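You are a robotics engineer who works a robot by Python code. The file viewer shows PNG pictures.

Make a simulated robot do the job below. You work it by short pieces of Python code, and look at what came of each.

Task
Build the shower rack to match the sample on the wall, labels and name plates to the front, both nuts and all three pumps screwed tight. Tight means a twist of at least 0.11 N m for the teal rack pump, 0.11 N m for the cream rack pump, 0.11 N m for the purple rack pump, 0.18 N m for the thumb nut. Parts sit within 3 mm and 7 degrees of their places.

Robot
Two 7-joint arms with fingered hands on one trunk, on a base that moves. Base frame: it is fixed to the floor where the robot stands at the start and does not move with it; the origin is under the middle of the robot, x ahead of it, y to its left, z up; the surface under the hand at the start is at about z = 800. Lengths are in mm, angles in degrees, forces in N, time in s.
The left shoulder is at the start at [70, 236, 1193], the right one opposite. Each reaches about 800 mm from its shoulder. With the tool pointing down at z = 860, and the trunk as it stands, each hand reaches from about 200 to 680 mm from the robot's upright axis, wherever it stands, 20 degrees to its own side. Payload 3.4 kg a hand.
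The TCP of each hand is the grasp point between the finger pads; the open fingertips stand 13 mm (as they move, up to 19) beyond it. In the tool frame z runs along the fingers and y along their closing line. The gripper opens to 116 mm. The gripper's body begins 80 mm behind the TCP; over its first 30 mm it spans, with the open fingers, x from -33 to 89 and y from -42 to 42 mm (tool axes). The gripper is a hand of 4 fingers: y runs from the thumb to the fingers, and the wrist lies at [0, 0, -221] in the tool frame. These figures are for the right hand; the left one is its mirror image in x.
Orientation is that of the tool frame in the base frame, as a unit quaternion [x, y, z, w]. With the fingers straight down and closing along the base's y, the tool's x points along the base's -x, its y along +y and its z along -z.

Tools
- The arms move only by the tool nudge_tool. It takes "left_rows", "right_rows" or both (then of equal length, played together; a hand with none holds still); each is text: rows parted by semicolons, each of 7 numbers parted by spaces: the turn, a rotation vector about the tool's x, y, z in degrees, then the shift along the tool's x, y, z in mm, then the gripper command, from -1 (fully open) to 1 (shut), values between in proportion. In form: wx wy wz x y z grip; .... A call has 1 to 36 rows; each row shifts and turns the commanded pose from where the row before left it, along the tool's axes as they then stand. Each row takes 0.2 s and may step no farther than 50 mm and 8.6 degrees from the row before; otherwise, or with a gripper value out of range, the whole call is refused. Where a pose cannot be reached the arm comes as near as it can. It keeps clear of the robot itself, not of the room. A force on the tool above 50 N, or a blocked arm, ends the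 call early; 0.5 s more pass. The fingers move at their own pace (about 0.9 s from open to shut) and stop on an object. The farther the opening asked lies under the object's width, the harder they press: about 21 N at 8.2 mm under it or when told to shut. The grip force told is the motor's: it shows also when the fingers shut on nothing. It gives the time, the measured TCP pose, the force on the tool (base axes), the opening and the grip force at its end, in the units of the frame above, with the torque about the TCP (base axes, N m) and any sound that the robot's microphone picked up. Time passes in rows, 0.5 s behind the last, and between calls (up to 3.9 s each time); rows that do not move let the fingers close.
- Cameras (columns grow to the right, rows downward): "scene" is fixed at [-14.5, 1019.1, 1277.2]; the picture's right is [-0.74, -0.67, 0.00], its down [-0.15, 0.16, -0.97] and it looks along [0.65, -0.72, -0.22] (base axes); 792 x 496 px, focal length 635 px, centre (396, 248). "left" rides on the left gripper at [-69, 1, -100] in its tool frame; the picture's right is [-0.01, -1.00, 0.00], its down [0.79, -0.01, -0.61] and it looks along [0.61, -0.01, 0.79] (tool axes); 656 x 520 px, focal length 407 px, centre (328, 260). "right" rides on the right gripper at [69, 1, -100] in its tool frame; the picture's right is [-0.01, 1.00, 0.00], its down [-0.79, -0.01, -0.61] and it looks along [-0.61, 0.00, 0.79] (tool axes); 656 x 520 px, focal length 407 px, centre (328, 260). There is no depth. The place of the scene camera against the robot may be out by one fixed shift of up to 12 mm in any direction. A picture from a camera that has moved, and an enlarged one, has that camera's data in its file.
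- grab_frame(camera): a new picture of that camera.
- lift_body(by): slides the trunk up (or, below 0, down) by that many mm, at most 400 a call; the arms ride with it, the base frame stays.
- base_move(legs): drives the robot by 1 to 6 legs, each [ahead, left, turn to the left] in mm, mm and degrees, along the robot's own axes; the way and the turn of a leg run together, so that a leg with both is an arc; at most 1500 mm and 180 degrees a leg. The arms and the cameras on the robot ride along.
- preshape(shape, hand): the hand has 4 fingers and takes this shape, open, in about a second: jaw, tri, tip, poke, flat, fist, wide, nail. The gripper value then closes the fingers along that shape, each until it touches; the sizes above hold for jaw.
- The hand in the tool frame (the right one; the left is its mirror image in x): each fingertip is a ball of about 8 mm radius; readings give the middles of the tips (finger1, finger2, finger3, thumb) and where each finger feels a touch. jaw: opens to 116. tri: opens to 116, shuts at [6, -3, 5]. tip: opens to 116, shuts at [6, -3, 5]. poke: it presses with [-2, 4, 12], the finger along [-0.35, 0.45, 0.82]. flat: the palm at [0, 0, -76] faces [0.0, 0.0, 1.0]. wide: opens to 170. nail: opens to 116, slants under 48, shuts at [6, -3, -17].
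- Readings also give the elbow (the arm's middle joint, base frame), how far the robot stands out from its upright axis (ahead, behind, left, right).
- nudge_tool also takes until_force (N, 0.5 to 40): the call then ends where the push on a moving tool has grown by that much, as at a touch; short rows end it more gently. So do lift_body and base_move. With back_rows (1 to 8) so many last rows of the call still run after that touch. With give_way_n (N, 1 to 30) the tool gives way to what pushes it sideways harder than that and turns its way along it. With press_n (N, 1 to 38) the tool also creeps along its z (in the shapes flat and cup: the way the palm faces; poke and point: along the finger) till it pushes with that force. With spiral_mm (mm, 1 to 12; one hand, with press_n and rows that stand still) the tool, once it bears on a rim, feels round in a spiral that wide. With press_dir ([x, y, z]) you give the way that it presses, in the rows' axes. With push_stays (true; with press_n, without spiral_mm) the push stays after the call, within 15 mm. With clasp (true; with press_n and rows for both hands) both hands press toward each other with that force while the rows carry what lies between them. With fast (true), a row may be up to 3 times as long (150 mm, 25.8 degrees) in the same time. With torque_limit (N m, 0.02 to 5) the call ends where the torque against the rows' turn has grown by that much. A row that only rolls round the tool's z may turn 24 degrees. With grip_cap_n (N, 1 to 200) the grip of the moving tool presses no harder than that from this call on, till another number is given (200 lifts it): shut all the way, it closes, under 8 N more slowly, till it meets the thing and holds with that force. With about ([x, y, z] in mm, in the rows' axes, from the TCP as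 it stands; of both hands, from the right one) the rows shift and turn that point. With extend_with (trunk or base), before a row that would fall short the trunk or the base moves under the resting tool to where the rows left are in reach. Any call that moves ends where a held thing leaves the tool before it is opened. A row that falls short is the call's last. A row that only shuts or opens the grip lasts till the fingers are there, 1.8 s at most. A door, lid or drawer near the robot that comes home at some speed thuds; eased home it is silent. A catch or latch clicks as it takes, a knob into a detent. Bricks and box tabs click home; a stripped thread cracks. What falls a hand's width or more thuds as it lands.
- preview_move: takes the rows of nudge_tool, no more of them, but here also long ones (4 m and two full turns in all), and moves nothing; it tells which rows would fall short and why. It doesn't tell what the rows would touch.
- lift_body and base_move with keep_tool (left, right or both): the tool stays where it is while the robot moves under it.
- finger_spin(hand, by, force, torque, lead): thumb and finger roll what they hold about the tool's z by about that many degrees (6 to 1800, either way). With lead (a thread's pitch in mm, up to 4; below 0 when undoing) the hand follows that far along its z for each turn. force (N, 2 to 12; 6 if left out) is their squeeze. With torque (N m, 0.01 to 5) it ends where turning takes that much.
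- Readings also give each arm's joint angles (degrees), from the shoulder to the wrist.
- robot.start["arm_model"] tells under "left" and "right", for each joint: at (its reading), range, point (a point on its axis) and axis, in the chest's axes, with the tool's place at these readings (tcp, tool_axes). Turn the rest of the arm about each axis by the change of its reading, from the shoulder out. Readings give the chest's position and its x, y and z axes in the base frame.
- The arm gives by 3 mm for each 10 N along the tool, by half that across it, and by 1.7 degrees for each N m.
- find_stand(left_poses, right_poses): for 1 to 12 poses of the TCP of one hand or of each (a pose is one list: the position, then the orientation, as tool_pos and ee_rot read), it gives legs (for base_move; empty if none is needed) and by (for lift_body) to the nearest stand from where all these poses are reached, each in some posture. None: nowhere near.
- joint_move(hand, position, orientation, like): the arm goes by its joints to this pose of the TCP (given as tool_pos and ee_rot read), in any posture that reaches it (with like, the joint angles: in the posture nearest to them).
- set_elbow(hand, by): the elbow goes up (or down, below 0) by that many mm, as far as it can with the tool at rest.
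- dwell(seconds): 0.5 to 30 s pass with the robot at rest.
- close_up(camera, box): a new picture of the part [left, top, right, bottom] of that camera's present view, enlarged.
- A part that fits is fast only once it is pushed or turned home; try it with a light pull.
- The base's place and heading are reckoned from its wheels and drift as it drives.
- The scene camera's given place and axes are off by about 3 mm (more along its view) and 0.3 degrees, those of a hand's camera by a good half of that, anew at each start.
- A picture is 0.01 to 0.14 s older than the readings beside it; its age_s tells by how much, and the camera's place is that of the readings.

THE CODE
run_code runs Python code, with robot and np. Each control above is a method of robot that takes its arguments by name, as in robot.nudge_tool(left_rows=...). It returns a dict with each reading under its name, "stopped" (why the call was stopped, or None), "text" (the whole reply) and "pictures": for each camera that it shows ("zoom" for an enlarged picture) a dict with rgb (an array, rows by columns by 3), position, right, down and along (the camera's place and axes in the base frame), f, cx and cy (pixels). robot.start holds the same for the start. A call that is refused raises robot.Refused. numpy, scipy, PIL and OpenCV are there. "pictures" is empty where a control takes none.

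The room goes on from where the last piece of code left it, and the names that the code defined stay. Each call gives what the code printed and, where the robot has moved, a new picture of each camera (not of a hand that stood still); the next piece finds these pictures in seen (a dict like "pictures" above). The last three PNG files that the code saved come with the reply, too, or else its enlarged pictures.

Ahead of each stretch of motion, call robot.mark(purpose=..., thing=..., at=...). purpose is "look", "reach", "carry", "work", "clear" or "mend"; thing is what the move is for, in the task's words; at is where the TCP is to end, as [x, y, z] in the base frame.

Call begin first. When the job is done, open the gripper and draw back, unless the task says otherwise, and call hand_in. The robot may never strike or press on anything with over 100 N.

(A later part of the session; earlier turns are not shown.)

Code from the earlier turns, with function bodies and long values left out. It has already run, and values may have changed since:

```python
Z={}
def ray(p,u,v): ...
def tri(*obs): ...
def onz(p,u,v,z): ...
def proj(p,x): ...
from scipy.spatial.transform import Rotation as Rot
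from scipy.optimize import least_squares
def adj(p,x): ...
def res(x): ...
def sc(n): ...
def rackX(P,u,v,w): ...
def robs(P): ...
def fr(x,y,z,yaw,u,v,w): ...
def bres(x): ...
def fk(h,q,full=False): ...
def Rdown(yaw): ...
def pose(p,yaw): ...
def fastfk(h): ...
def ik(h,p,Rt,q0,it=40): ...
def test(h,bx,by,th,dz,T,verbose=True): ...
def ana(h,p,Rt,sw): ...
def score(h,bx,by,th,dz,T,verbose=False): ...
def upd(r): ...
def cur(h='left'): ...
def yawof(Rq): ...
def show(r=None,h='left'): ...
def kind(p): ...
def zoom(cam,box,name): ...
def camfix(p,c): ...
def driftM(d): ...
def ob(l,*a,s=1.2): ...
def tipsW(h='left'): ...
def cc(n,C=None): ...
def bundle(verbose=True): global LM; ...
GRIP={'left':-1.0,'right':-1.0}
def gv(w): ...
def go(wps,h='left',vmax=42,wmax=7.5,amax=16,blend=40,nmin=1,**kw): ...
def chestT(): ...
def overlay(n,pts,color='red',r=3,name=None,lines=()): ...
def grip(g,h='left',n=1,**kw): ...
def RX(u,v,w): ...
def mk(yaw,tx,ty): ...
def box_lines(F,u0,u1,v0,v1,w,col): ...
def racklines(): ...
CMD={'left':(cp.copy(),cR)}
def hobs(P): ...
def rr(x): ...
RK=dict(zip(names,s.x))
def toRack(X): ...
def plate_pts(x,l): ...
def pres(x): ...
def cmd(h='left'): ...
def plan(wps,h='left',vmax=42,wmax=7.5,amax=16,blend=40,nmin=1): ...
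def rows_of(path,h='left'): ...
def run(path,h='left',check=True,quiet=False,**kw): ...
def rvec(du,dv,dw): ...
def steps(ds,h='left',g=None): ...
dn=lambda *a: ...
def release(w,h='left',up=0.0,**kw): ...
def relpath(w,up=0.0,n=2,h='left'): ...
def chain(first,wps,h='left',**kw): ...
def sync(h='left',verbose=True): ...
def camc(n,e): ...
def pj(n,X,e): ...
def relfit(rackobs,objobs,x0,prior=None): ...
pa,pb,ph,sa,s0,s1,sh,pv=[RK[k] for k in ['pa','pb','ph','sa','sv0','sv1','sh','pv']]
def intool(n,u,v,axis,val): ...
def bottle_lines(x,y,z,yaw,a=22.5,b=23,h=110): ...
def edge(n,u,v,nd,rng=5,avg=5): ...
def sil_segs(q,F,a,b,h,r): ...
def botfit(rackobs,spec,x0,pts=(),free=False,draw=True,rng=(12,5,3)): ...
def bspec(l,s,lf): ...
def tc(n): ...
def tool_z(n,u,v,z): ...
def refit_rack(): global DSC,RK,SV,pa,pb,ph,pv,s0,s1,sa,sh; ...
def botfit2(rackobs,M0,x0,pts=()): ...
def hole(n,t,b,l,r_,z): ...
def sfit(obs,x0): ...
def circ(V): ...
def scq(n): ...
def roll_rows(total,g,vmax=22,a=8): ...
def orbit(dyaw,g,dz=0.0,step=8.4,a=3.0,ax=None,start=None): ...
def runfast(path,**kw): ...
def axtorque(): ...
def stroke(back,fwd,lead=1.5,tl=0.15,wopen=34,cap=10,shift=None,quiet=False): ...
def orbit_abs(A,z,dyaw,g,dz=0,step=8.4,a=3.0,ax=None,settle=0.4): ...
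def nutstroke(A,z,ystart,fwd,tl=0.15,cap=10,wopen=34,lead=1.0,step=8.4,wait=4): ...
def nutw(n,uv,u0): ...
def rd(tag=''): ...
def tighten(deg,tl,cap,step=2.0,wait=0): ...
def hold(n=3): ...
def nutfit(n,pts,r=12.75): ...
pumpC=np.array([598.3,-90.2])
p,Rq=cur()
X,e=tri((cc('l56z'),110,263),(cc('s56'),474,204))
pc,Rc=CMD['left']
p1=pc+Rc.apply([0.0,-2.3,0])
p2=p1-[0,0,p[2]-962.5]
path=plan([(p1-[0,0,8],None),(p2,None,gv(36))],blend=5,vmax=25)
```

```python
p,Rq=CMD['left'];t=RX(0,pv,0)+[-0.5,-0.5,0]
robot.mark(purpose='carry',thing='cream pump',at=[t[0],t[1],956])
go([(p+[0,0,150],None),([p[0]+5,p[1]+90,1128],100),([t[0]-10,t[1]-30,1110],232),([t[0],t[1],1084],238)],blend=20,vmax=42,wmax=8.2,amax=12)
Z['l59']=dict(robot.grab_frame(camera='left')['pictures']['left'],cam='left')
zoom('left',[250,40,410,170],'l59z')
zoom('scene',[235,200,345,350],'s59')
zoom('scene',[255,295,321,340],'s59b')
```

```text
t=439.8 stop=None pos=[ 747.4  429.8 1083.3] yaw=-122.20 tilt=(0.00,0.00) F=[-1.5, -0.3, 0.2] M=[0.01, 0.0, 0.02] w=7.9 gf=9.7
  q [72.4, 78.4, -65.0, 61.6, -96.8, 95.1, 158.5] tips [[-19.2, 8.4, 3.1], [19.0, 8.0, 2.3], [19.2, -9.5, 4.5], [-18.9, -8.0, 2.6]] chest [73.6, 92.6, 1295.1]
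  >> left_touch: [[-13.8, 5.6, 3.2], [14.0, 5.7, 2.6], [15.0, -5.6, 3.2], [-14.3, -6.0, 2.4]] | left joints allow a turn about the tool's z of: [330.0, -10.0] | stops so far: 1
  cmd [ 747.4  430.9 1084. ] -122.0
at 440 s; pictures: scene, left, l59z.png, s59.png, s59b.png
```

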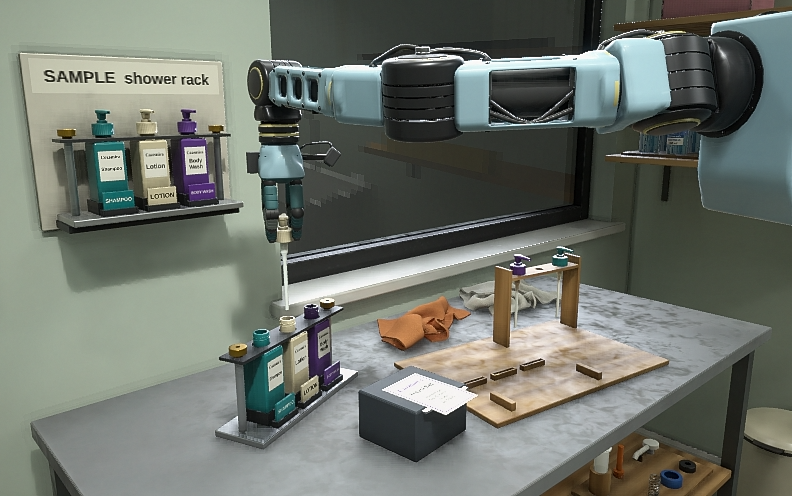

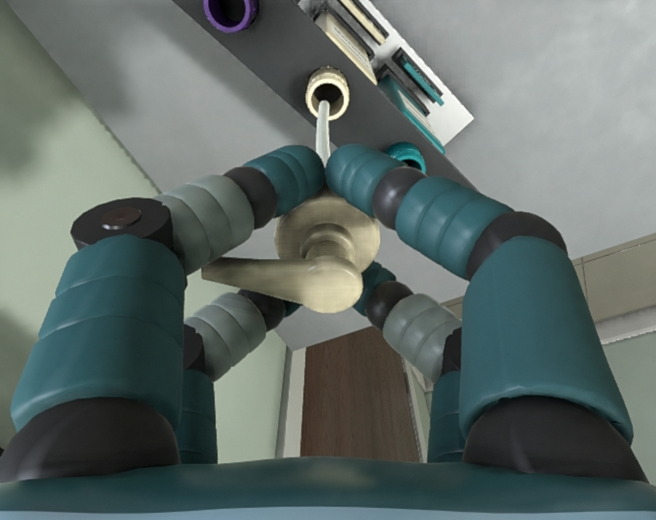

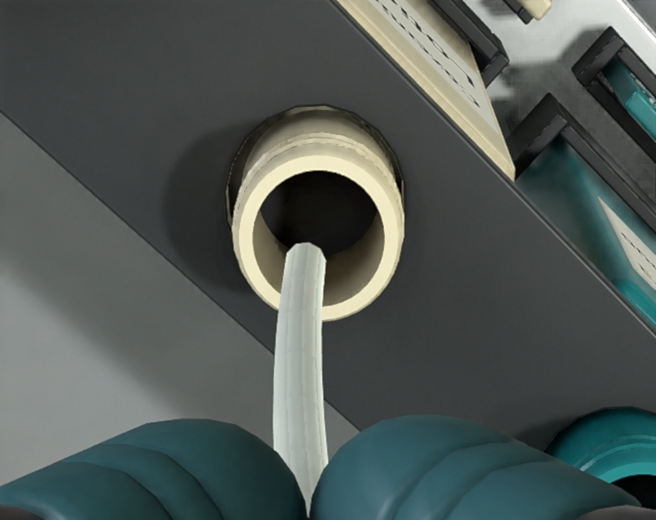

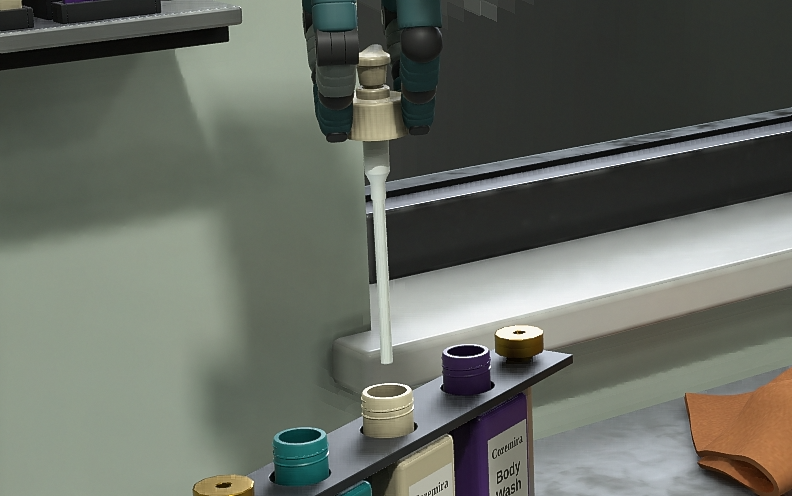

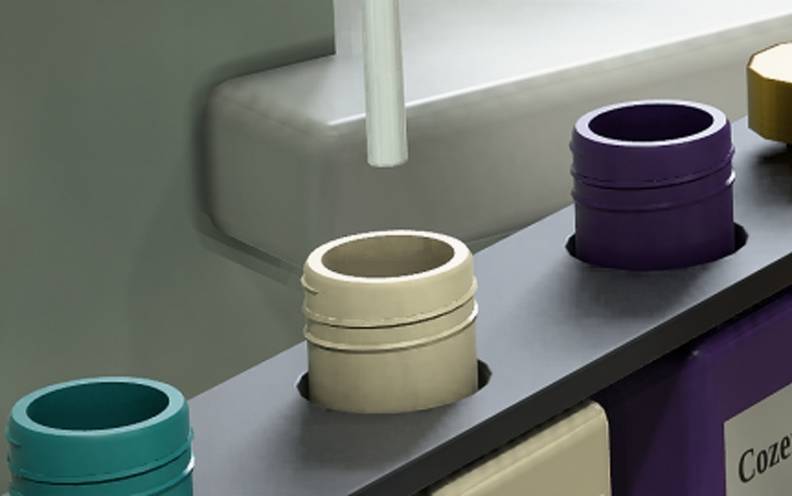

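```python
zoom('left',[200,130,440,330],'l59c')
p,Rq=cur()
X,e=tri((cc('l59z'),318,238),(scq('s59b'),387,256));print('neck',e,toRack(X),Rq.inv().apply(X-p),tool_z('l59z',318,238,p[2]-X[2]))
X,e=tri((cc('l59z'),305,260),(scq('s59b'),388,160));print('tube end',e,toRack(X),Rq.inv().apply(X-p))
print('neck top by scene',[nutw('s59b',uv,u0) for uv,u0 in [((387,256),0),((652,122),68),((98,404),-68)]])
```

```text
neck [0.6, 0.6] [  0.4  -0.8 135.1] [  1.   -0.4 138.2] [  0.   -0.9 138.2]
tube end [0.7, 0.7] [  2.4  -0.3 148.9] [  0.    1.3 124.4]
neck top by scene [array([  0.2,  -0.2, 135.3]), array([ 68.5,  -0.7, 135.4]), array([-67.4,  -0.7, 135.5])]
at 440 s; pictures: l59c.png
```

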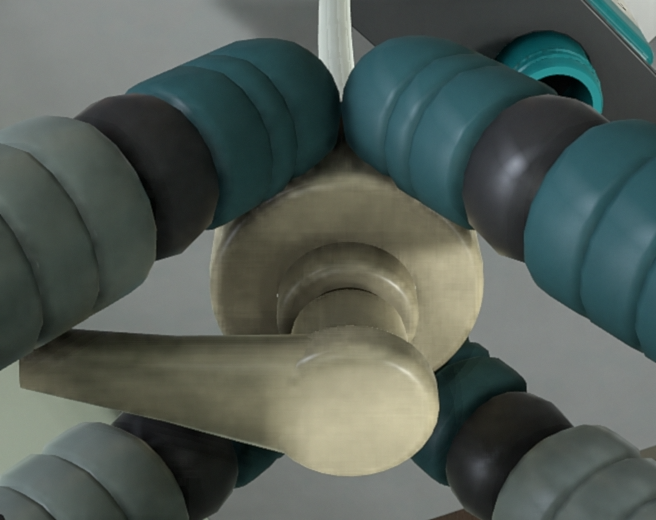

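```python
print(tool_z('l59c',347,280,-1.5),tool_z('l59c',359,402,-21))
p,Rq=CMD['left'];p1=p+Rq.apply([0,0.4,0])
go([([p1[0],p1[1],969],None)],vmax=18,amax=6)
zoom('scene',[250,275,330,335],'s60')
```

```text
[ 0.1 -0.9 -1.5] [  1.6  -2.1 -21. ]
t=442.1 stop=None pos=[747.1 429.8 968.3] yaw=-122.20 tilt=(-0.20,-0.11) F=[0.2, 0.0, -1.0] M=[0.01, 0.02, -0.02] w=7.7 gf=9.9
  q [59.0, 74.7, -69.0, 56.6, -91.6, 78.1, 157.0] tips [[-19.2, 8.4, 3.1], [19.0, 8.0, 2.3], [19.2, -9.5, 4.5], [-18.9, -8.0, 2.6]] chest [73.6, 92.6, 1295.1]
  >> left_touch: [[-14.4, 4.7, 3.0], [13.9, 6.0, 3.5], [14.9, -6.9, 3.4], [-13.8, -6.6, 2.4]] | left joints allow a turn about the tool's z of: [330.0, -10.0] | stops so far: 1
  cmd [747.8 430.7 969. ] -122.0
at 442 s; pictures: scene, left, s60.png
```

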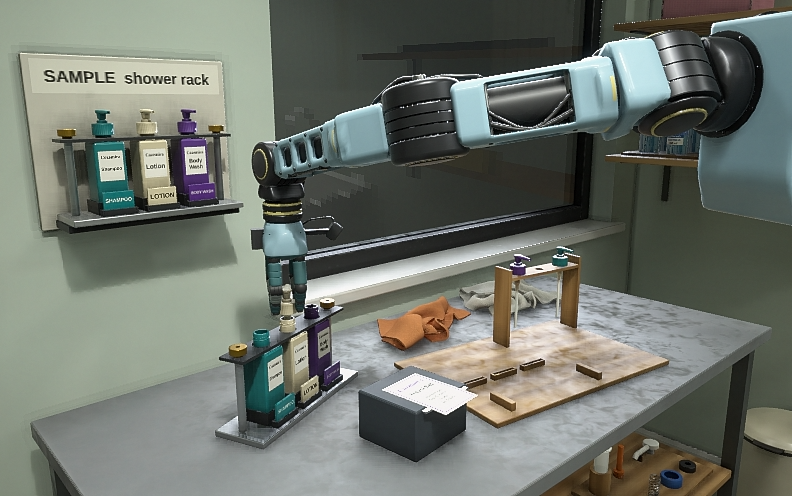

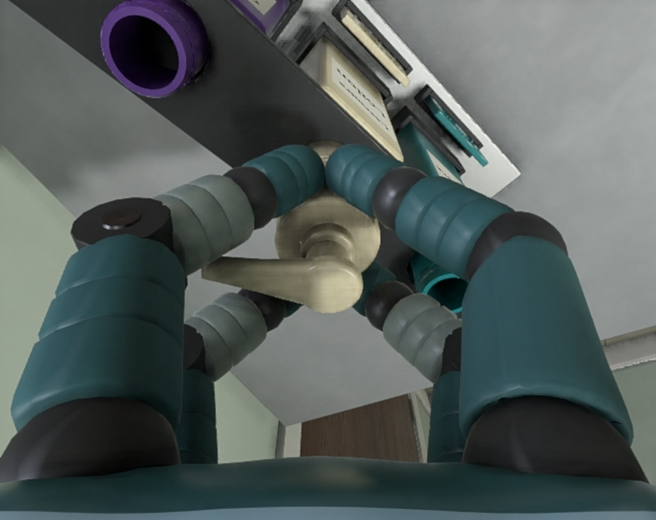

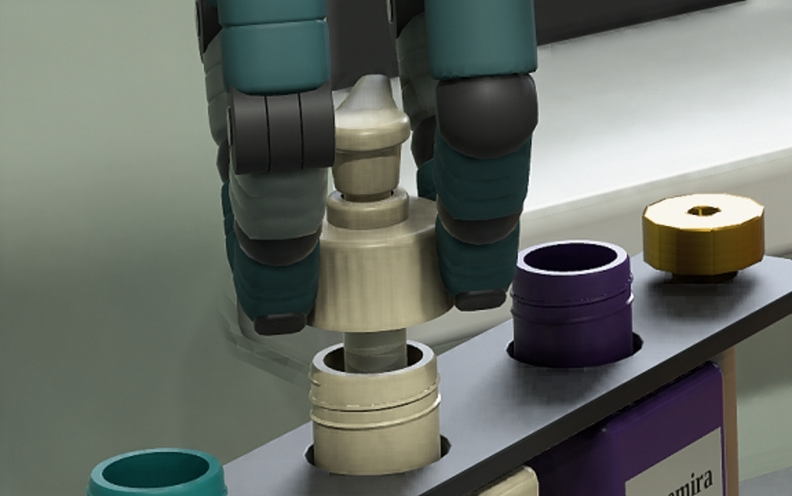

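```python
r=run(steps(dn(2,2.5,2.5,2,1.5,1.5,1.5,1.2,1.2,1.2,1.2,1.2,1,1,1,1)),until_force=2.5)
zoom('scene',[250,275,330,335],'s61')
zoom('left',[200,130,440,330],'l61')
```

```text
t=445.9 stop=stopped in row 16 (left hand): the force on the tool changed by as much as was asked; the commanded pose now lies on the row's line, as far along as the tool got pos=[746.7 430.7 949. ] yaw=-122.20 tilt=(-0.16,0.04) F=[0.0, -0.1, 1.0] M=[0.01, -0.02, -0.02] w=7.6 gf=10.0
  q [57.1, 73.2, -69.4, 54.4, -91.0, 75.6, 156.0] tips [[-19.2, 8.4, 3.1], [19.0, 8.0, 2.3], [19.2, -9.5, 4.5], [-18.9, -8.0, 2.6]] chest [73.5, 92.5, 1295.1]
  >> left_touch: [[-14.2, 4.4, 2.8], [14.0, 6.1, 3.0], [14.8, -6.4, 2.6], [-14.1, -4.9, 2.8]] | left joints allow a turn about the tool's z of: [320.0, -10.0] | stops so far: 1 | stopped in row 16 (left hand): the force on the tool changed by as much as was asked; the commanded pose now lies on the row's line, as far along as the tool got
  cmd [746.7 430.7 949. ] -122.2
at 446 s; pictures: scene, left, s61.png, l61.png
```

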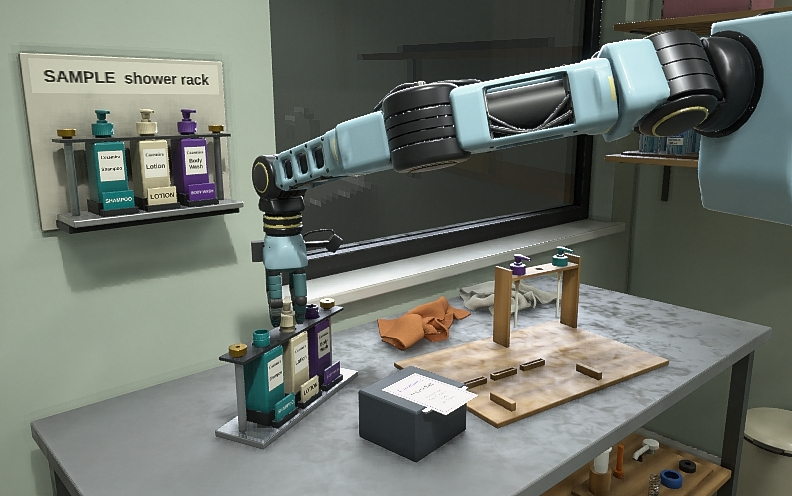

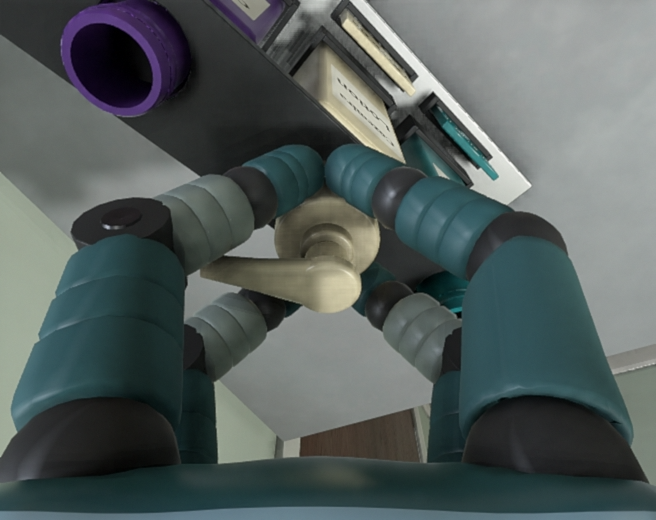

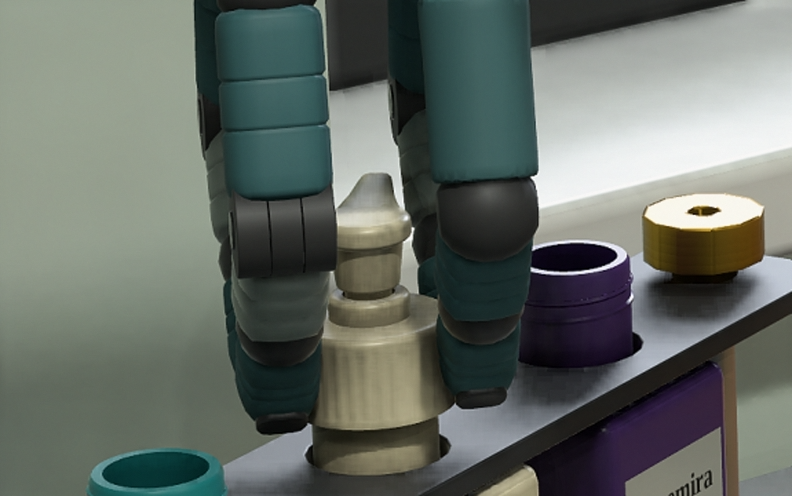

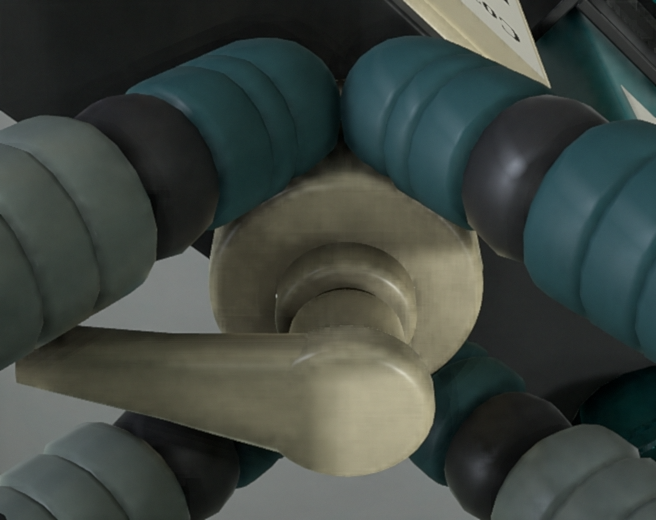

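```python
AX=np.array([0,-0.8,0]);p,_=cur()
robot.mark(purpose='work',thing='cream pump',at=[p[0],p[1],943])
def screw(deg,tl,press=2.0,vmax=13,a=4,cap=10,wait=0):
    rows=['0 0 0 0 0 0 1']*wait+roll_rows(deg,1.0,vmax=vmax,a=a)
    kw=dict(press_n=press) if press else {}
    r=upd(robot.nudge_tool(left_rows='; '.join(rows),torque_limit=tl,grip_cap_n=cap,**kw));GRIP['left']=1.0
    CMD['left']=sync(verbose=False);show(r);return r
r=screw(318,0.12)
zoom('scene',[250,275,330,335],'s62')
zoom('left',[200,130,440,330],'l62')
```

```text
t=451.9 stop=None pos=[747.9 430.5 945.2] yaw=-80.34 tilt=(-0.09,0.07) F=[-0.2, 0.0, 0.5] M=[0.03, 0.05, 0.02] w=7.6 gf=9.8
  q [54.2, 72.4, -65.3, 53.8, -92.7, 76.0, -162.1] tips [[-19.2, 8.4, 3.1], [19.0, 8.0, 2.3], [19.2, -9.5, 4.5], [-18.9, -8.0, 2.6]] chest [73.6, 92.6, 1295.1]
  >> left_touch: [[-14.1, 4.9, 3.4], [13.5, 6.2, 2.9], [15.3, -5.5, 3.9], [-13.9, -5.4, 2.4]] | left joints allow a turn about the tool's z of: [10.0, -330.0] | stops so far: 1
at 452 s; pictures: scene, left, s62.png, l62.png
```

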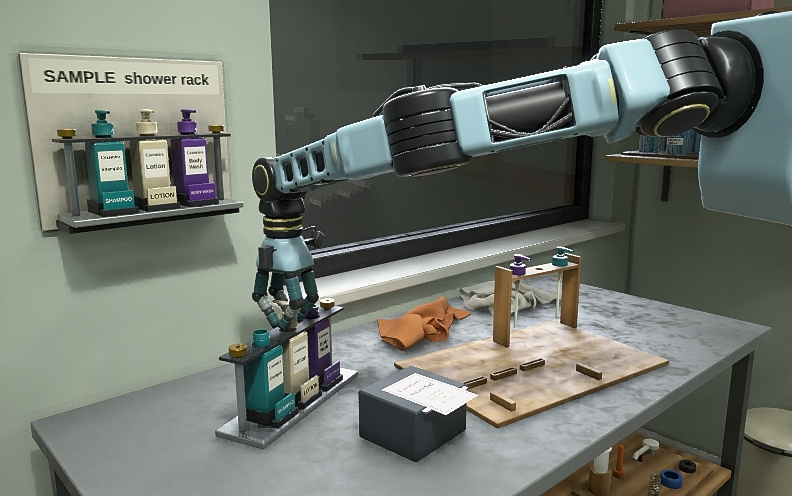

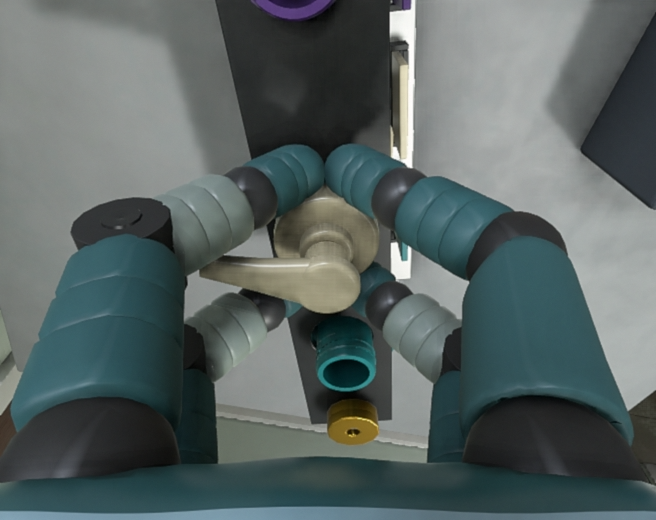

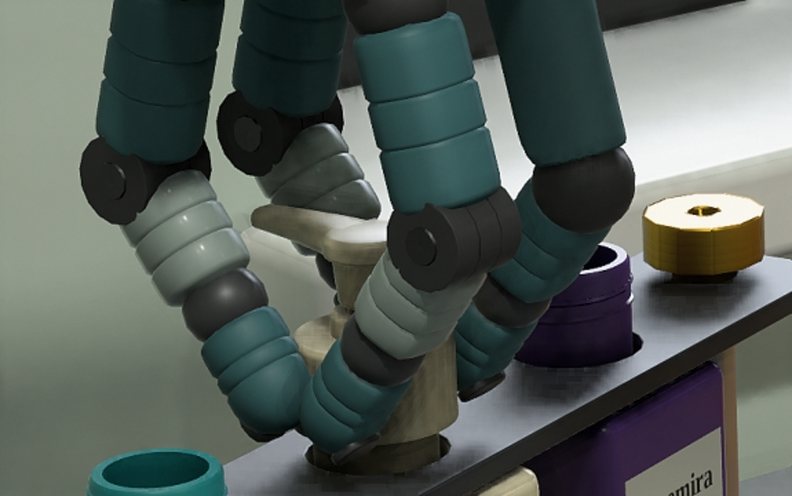

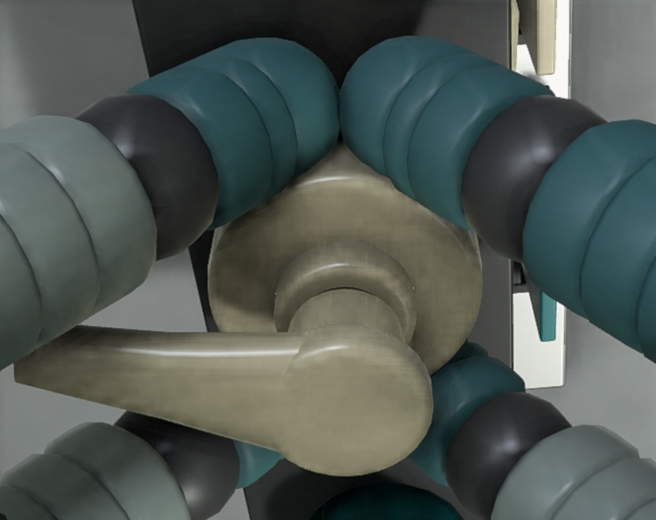

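```python
def rewind(back,dz=0.0,shift=(0,0),w=32,up=41,axis=None):
    CMD['left']=sync(verbose=False);g=gv(w);p,Rq=CMD['left']
    pre=[(p,Rq,g)]+[(p+[0,0,d],Rq,g) for d in (8,24,up-3,up)]
    rows=rows_of(pre)+roll_rows(-back,g,vmax=23.5,a=9)
    R2=Rq*Rot.from_rotvec([0,0,-np.radians(back)]);CMD['left']=(pre[-1][0],R2)
    t=(p if axis is None else np.array([axis[0],axis[1],p[2]]))+[shift[0],shift[1],0];R3=Rdown(yawof(R2))
    post=[(t+[0,0,d],R3,g) for d in (up-3,28,13,3+dz,dz)]
    rows+=rows_of(post)
    r=upd(robot.nudge_tool(left_rows='; '.join(rows)));GRIP['left']=g;CMD['left']=(post[-1][0],R3);show(r);return r
NC=np.array([747.6,430.8])
r=rewind(285,dz=0.5,axis=NC)
zoom('left',[200,130,440,330],'l63')
zoom('scene',[250,275,330,335],'s63')
```

```text
t=457.7 stop=None pos=[747.6 430.6 945.3] yaw=-154.93 tilt=(-0.11,-0.02) F=[-0.4, -0.4, 0.2] M=[-0.01, 0.01, 0.05] w=31.8 gf=0.0
  q [52.1, 72.0, -62.0, 53.7, -93.9, 76.8, 122.9] tips [[-18.5, 24.4, 5.3], [18.9, 23.8, 4.9], [19.0, -23.4, 5.0], [-19.0, -23.4, 4.8]] chest [73.6, 92.6, 1295.2]
  >> left joints allow a turn about the tool's z of: [290.0, -50.0] | stops so far: 1
at 458 s; pictures: scene, left, l63.png, s63.png
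```

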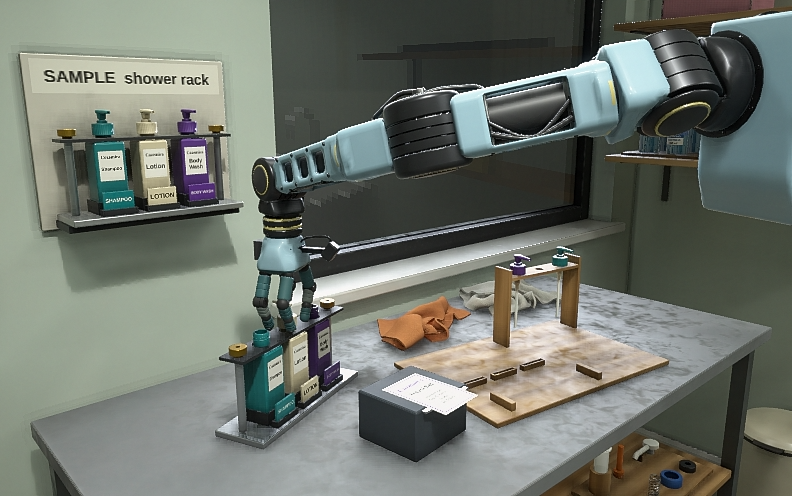

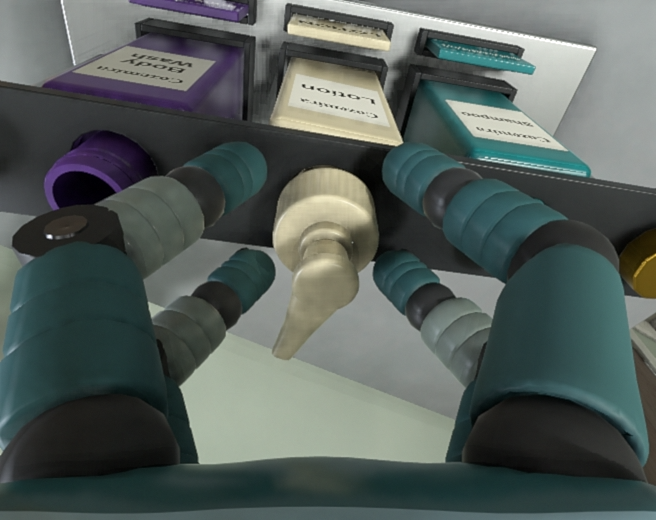

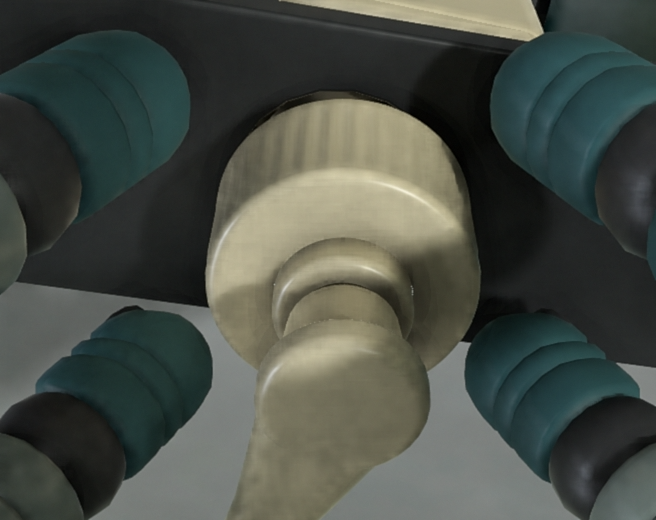

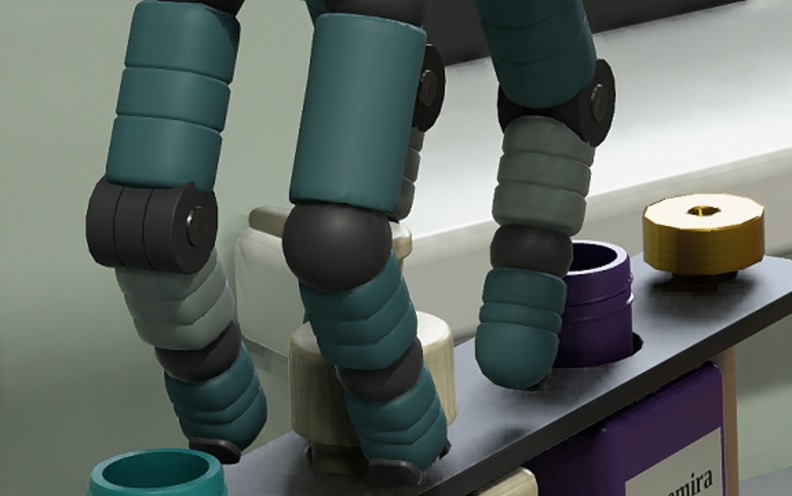

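```python
r=grip(1.0,n=3,grip_cap_n=10)
r=screw(286,0.11,vmax=12);rd()
zoom('scene',[250,275,330,335],'s64')
zoom('left',[200,130,440,390],'l64')
```

```text
t=459.8 stop=None pos=[747.9 430.6 944.8] yaw=-154.93 tilt=(-0.11,-0.02) F=[0.6, 0.3, -0.6] M=[0.03, -0.02, 0.02] w=5.1 gf=7.1
  q [52.1, 72.0, -62.0, 53.7, -93.9, 76.7, 123.0] tips [[-18.8, 8.4, 4.3], [19.6, 10.8, 4.0], [18.7, -10.1, 4.7], [-19.1, -6.6, 3.4]] chest [73.9, 92.7, 1295.1]
  >> left_mean force: [-0.17, 0.0, 0.22] | left_touch: [[-13.1, 5.9, 3.7], [14.4, 8.2, 4.1], [13.5, -8.6, 4.2], [-14.7, -4.1, 2.7]] | right_mean force: [-0.06, -0.05, 0.06] | left joints allow a turn about the tool's z of: [290.0, -50.0] | stops so far: 1
t=464.8 stop=stopped in row 23 (left hand): the torque grew by the amount asked; the commanded pose is now the measured one pos=[747.3 431.5 941.5] yaw=-29.55 tilt=(-0.52,0.26) F=[0.5, 0.4, 0.1] M=[0.02, 0.03, 0.03] w=3.6 gf=9.9
  q [51.5, 71.1, -61.2, 52.5, -94.5, 76.8, -112.2] tips [[-19.0, 6.4, 2.7], [18.5, 6.8, 3.5], [18.7, -10.1, 4.7], [-19.5, -3.2, 1.9]] chest [73.7, 92.5, 1295.1]
  >> left_touch: [[-13.7, 3.9, 3.5], [13.9, 4.4, 3.3], [14.6, -5.8, 4.1], [-15.5, -3.3, 0.6]] | left joints allow a turn about the tool's z of: [60.0, -280.0] | stops so far: 1 | stopped in row 23 (left hand): the torque grew by the amount asked; the commanded pose is now the measured one
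 t=464.8 z=941.5 yaw=-29.5 F=[0.5 0.4 0.1] Mz=0.03 axis torque=0.030 gf=9.9 tips=[[-19.0, 6.4, 2.7], [18.5, 6.8, 3.5], [18.7, -10.1, 4.7], [-19.5, -3.2, 1.9]] stop=stopped in row 23 (left hand): the torque grew by the amount asked; the commanded pose is now the measured one
at 465 s; pictures: scene, left, s64.png, l64.png
```

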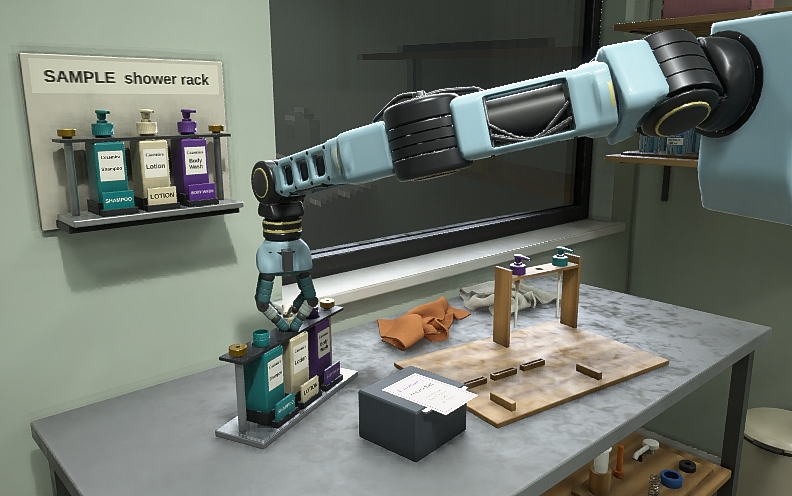

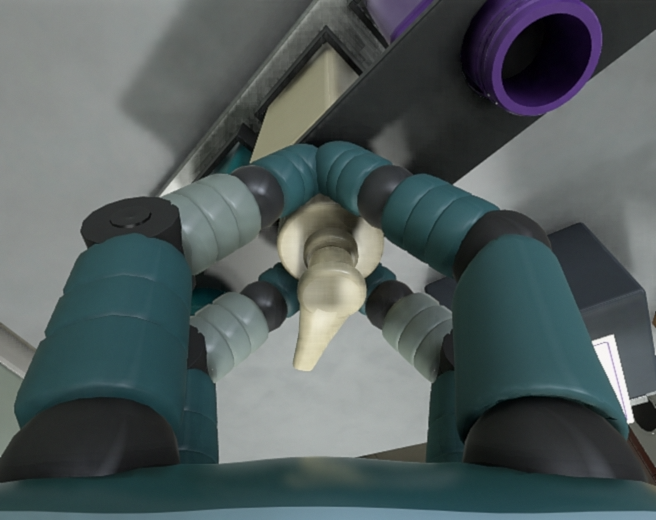

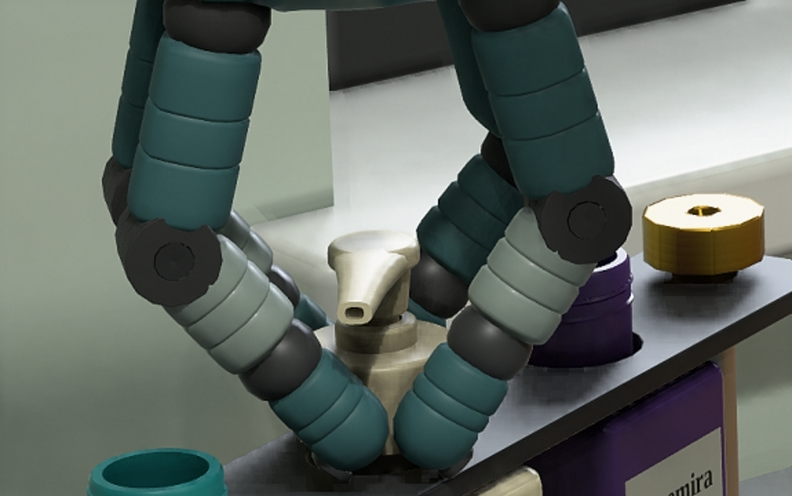

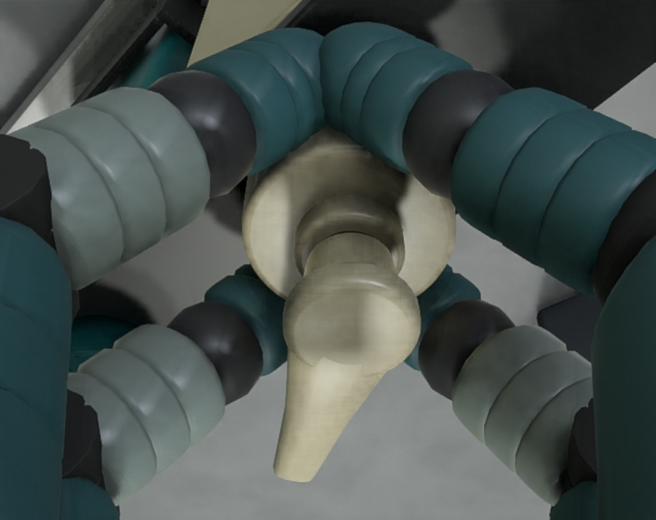

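```python
SO=[('s_top1',(-136,22,116.2),(42,233)),('s_top1',(-136,-22,116.2),(92,238)),('s_top2',(136,-22,116.2),(723,202)),('s_top1',(-120,0,130.2),(129,177)),('s_top2',(120,0,130.2),(634,153)),('s_bot',(-137.5,37.2,0),(48,303)),('s_bot',(-137.5,-49.6,0),(113,331)),('s_bot',(137.5,-49.6,0),(767,256))]
def sres(x): return np.concatenate([proj(cc(n),fr(*x,*l))-uv for n,l,uv in SO])
s=least_squares(sres,[930,620,1110,-6]);print(s.x,s.fun);SP=s.x
def sampw(n,uv,u,v):
    o,d=ray(cc(n),*uv);A=fr(*SP,u,v,0);t=((A-o)[:2]@d[:2])/(d[:2]@d[:2]);return (o+d*t)[2]-SP[2]
print('sample cream: head top',sampw('s_top2',(207,57),0,0),'collar top',sampw('s_top2',(220,134),0,0),'collar bottom',sampw('s_top2',(224,199),0,0))
print('sample nozzle tip', sampw('s_top2',(260,72),0,-33),[proj(cc('s_top2'),fr(*SP,33*np.sin(np.radians(a)),-33*np.cos(np.radians(a)),153)) for a in (-10,0,10)])
print('now: head top',nutw('s64',(373,242),0),'collar top',nutw('s64',(376,338),0))
print('at thread start',nutw('s61',(373,222),0),nutw('s61',(372,316),0))
zoom('scene',[268,305,308,340],'s64b')
```

```text
[ 974.1  520.4 1109.1   -5.7] [-0.3 -0.2  0.2  1.6  0.7 -0.1  0.8 -0.3 -0.  -0.5 -0.9 -0.3 -0.5 -0.1 -0.6 -0.6]
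sample cream: head top 158.3355832073894 collar top 138.0533966914229 collar bottom 120.81016294956407
sample nozzle tip 154.60645365726396 [array([240.2,  78.5]), array([262.7,  78.2]), array([283.5,  78. ])]
now: head top [  0.7  -1.  158.3] collar top [  0.6  -0.8 139.1]
at thread start [  0.8  -1.2 162.3] [  0.3  -0.4 143.6]
at 465 s; pictures: s64b.png
```

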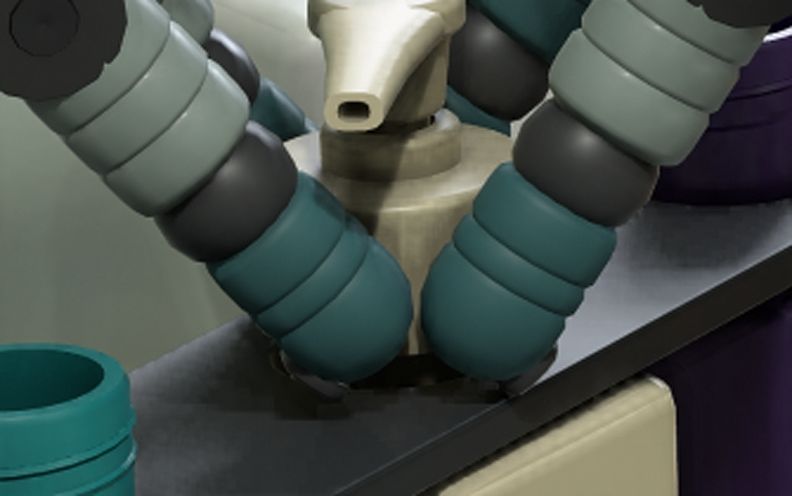

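```python
AX=np.array([0,-1.0,0])
def nozdir(n,uv,u0,w=154.6):
    X=toRack(onz(scq(n),*uv,RK['z']+w));return (RK['yaw']+np.degrees(np.arctan2(-(X[0]-u0),X[1])))%360,np.hypot(X[0]-u0,X[1])
print('nozzle now',nozdir('s64',(354,313),0))
def ptight(deg,tl,cap=14,step=2.5,wait=0):
    rows=['0 0 0 0 0 0 1']*wait+roll_rows(deg,1.0,vmax=step,a=step)+['0 0 0 0 0 0 1']*2
    r=upd(robot.nudge_tool(left_rows='; '.join(rows),torque_limit=tl,grip_cap_n=cap));CMD['left']=sync(verbose=False);return rd()
ptight(12,0.16);hold(1)
zoom('scene',[250,275,330,335],'s65')
zoom('left',[200,130,440,390],'l65')
```

```text
nozzle now (np.float64(137.35065981201066), np.float64(31.076519978950486))
 t=466.1 z=940.4 yaw=-34.9 F=[-0.8  0.3  0.7] Mz=0.03 axis torque=0.031 gf=13.8 tips=[[-18.3, 6.6, 4.2], [18.9, 5.2, 2.5], [18.8, -9.3, 4.6], [-20.2, -1.0, 1.3]] stop=stopped in row 4 (left hand): the torque grew by the amount asked; the commanded pose is now the measured one
 t=466.6 z=940.3 yaw=-35.0 F=[-0.1  0.8 -0.1] Mz=0.1 axis torque=0.100 gf=12.2 tips=[[-19.2, 6.5, 2.3], [18.9, 5.2, 2.5], [18.8, -9.3, 4.6], [-20.2, -1.0, 1.3]] stop=None
mean 0.10049676392207178
at 467 s; pictures: scene, left, s65.png, l65.png
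```

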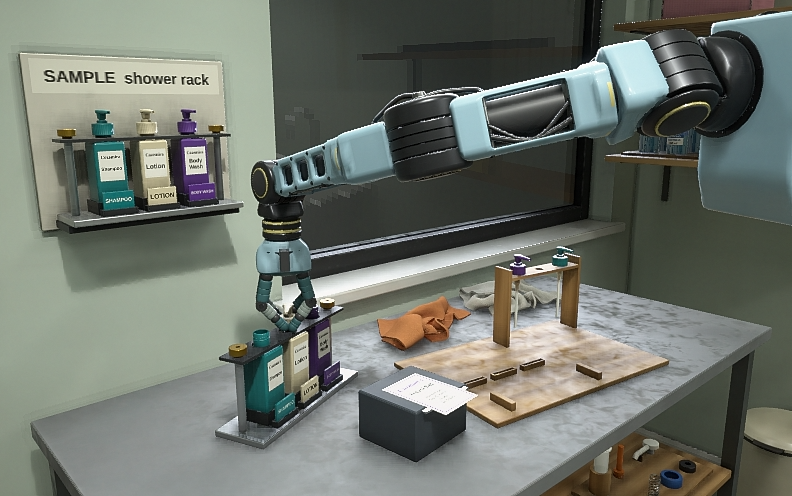

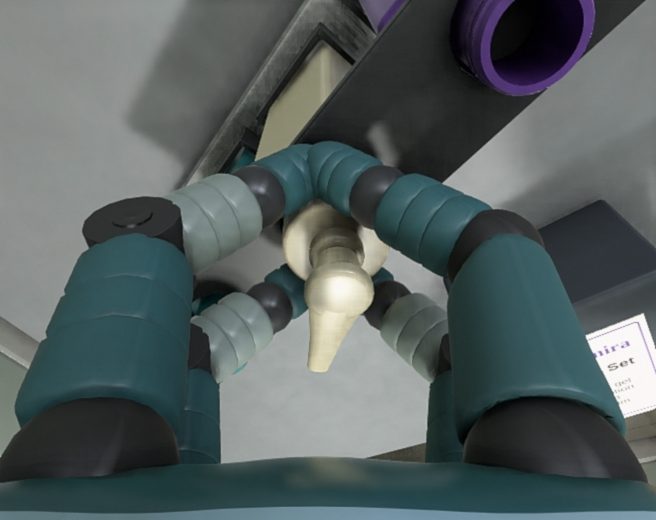

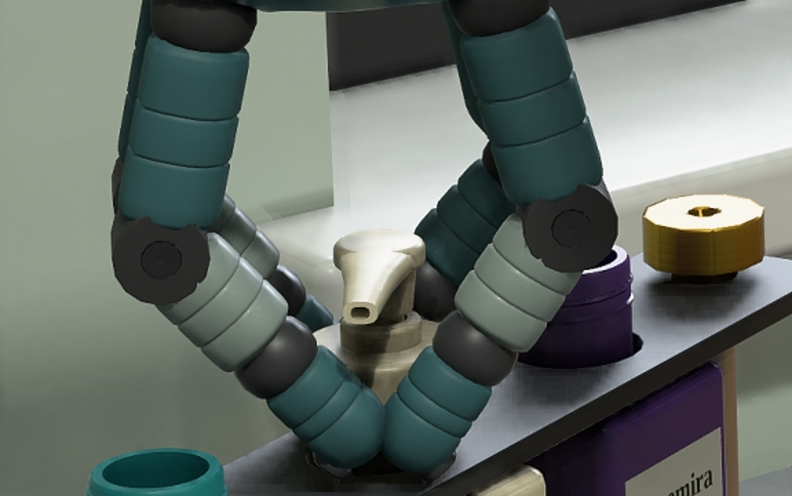

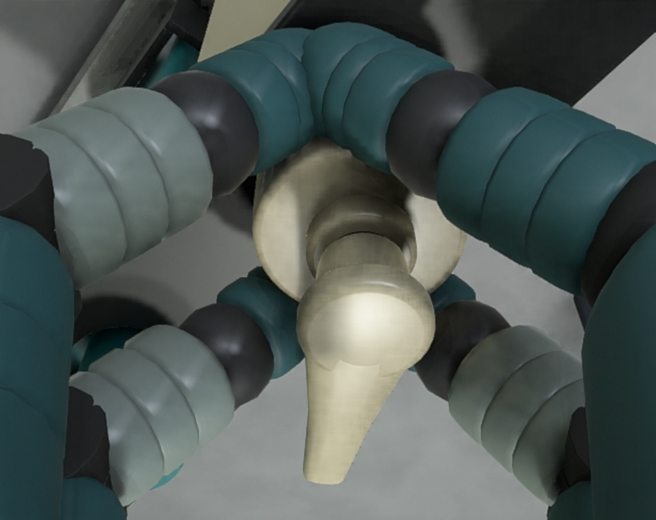

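```python
CMD['left']=sync();p,Rq=CMD['left'];y0=yawof(Rq)
robot.mark(purpose='mend',thing='cream pump (restart its thread so that the nozzle ends to the front)',at=[NC[0],NC[1],950])
g=gv(32);t=np.array([NC[0],NC[1],942.8])
run([(p,Rq,g)]+[(p+(t-p)*s,Rdown(y0-29*s),g) for s in (.15,.4,.68,.9,1)],check=False)
r=grip(1.0,n=4,grip_cap_n=12)
zoom('left',[200,130,440,390],'l66')
r=screw(-316,0.35,press=1.0,vmax=13,a=3,cap=12)
zoom('scene',[250,275,330,335],'s67')
zoom('left',[200,130,440,390],'l67')
```

```text
sync [747.4 431.6 940.6] -34.74 [-0.71, 0.32] was [747.7 431.5 940.8] -34.78 meas [747.3 432.4 940.3] 16
t=468.9 stop=None pos=[748.6 430.  943.1] yaw=-63.85 tilt=(0.10,-0.06) F=[0.6, 0.1, -0.6] M=[0.03, 0.04, -0.01] w=32.3 gf=0.0
  q [51.2, 71.7, -61.0, 53.4, -94.3, 76.5, -146.1] tips [[-19.4, 23.7, 5.2], [19.1, 24.5, 4.6], [19.1, -23.7, 5.0], [-18.5, -25.2, 4.6]] chest [73.6, 92.6, 1295.2]
  >> left joints allow a turn about the tool's z of: [20.0, -310.0] | stops so far: 1
  cmd [747.6 430.8 942.8] -63.74
t=471.0 stop=None pos=[748.6 430.2 942.9] yaw=-63.85 tilt=(-0.04,0.16) F=[0.4, 0.1, 0.1] M=[0.05, 0.02, 0.03] w=2.3 gf=8.1
  q [51.3, 71.7, -61.0, 53.4, -94.3, 76.6, -146.0] tips [[-19.2, 8.2, 3.1], [18.9, 8.8, 3.5], [18.7, -8.7, 4.2], [-19.4, -6.8, 4.3]] chest [73.6, 92.6, 1295.1]
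  >> left_mean force: [-0.18, -0.07, 0.21] | left_touch: [[-14.7, 5.1, 4.3], [14.4, 6.7, 3.0], [13.5, -6.1, 3.6], [-13.9, -3.9, 4.3]] | right_mean force: [0.1, -0.15, 0.01] | left joints allow a turn about the tool's z of: [20.0, -310.0] | stops so far: 1
t=477.6 stop=None pos=[747.6 430.2 944.6] yaw=-107.82 tilt=(0.14,-0.19) F=[-1.2, 0.5, 1.3] M=[0.04, -0.02, -0.04] w=2.3 gf=11.4
  q [46.9, 71.1, -53.7, 53.7, -97.3, 78.1, 169.9] tips [[-18.5, 6.6, 2.8], [18.9, 8.8, 3.5], [19.3, -7.5, 4.0], [-19.4, -6.8, 4.3]] chest [73.3, 92.6, 1295.1]
  >> left_touch: [[-15.3, 5.3, 2.6], [14.4, 5.9, 4.3], [14.6, -4.9, 4.4], [-14.4, -3.6, 4.2]] | left joints allow a turn about the tool's z of: [340.0, 0.0] | stops so far: 1
at 478 s; pictures: scene, left, l66.png, s67.png, l67.png
```

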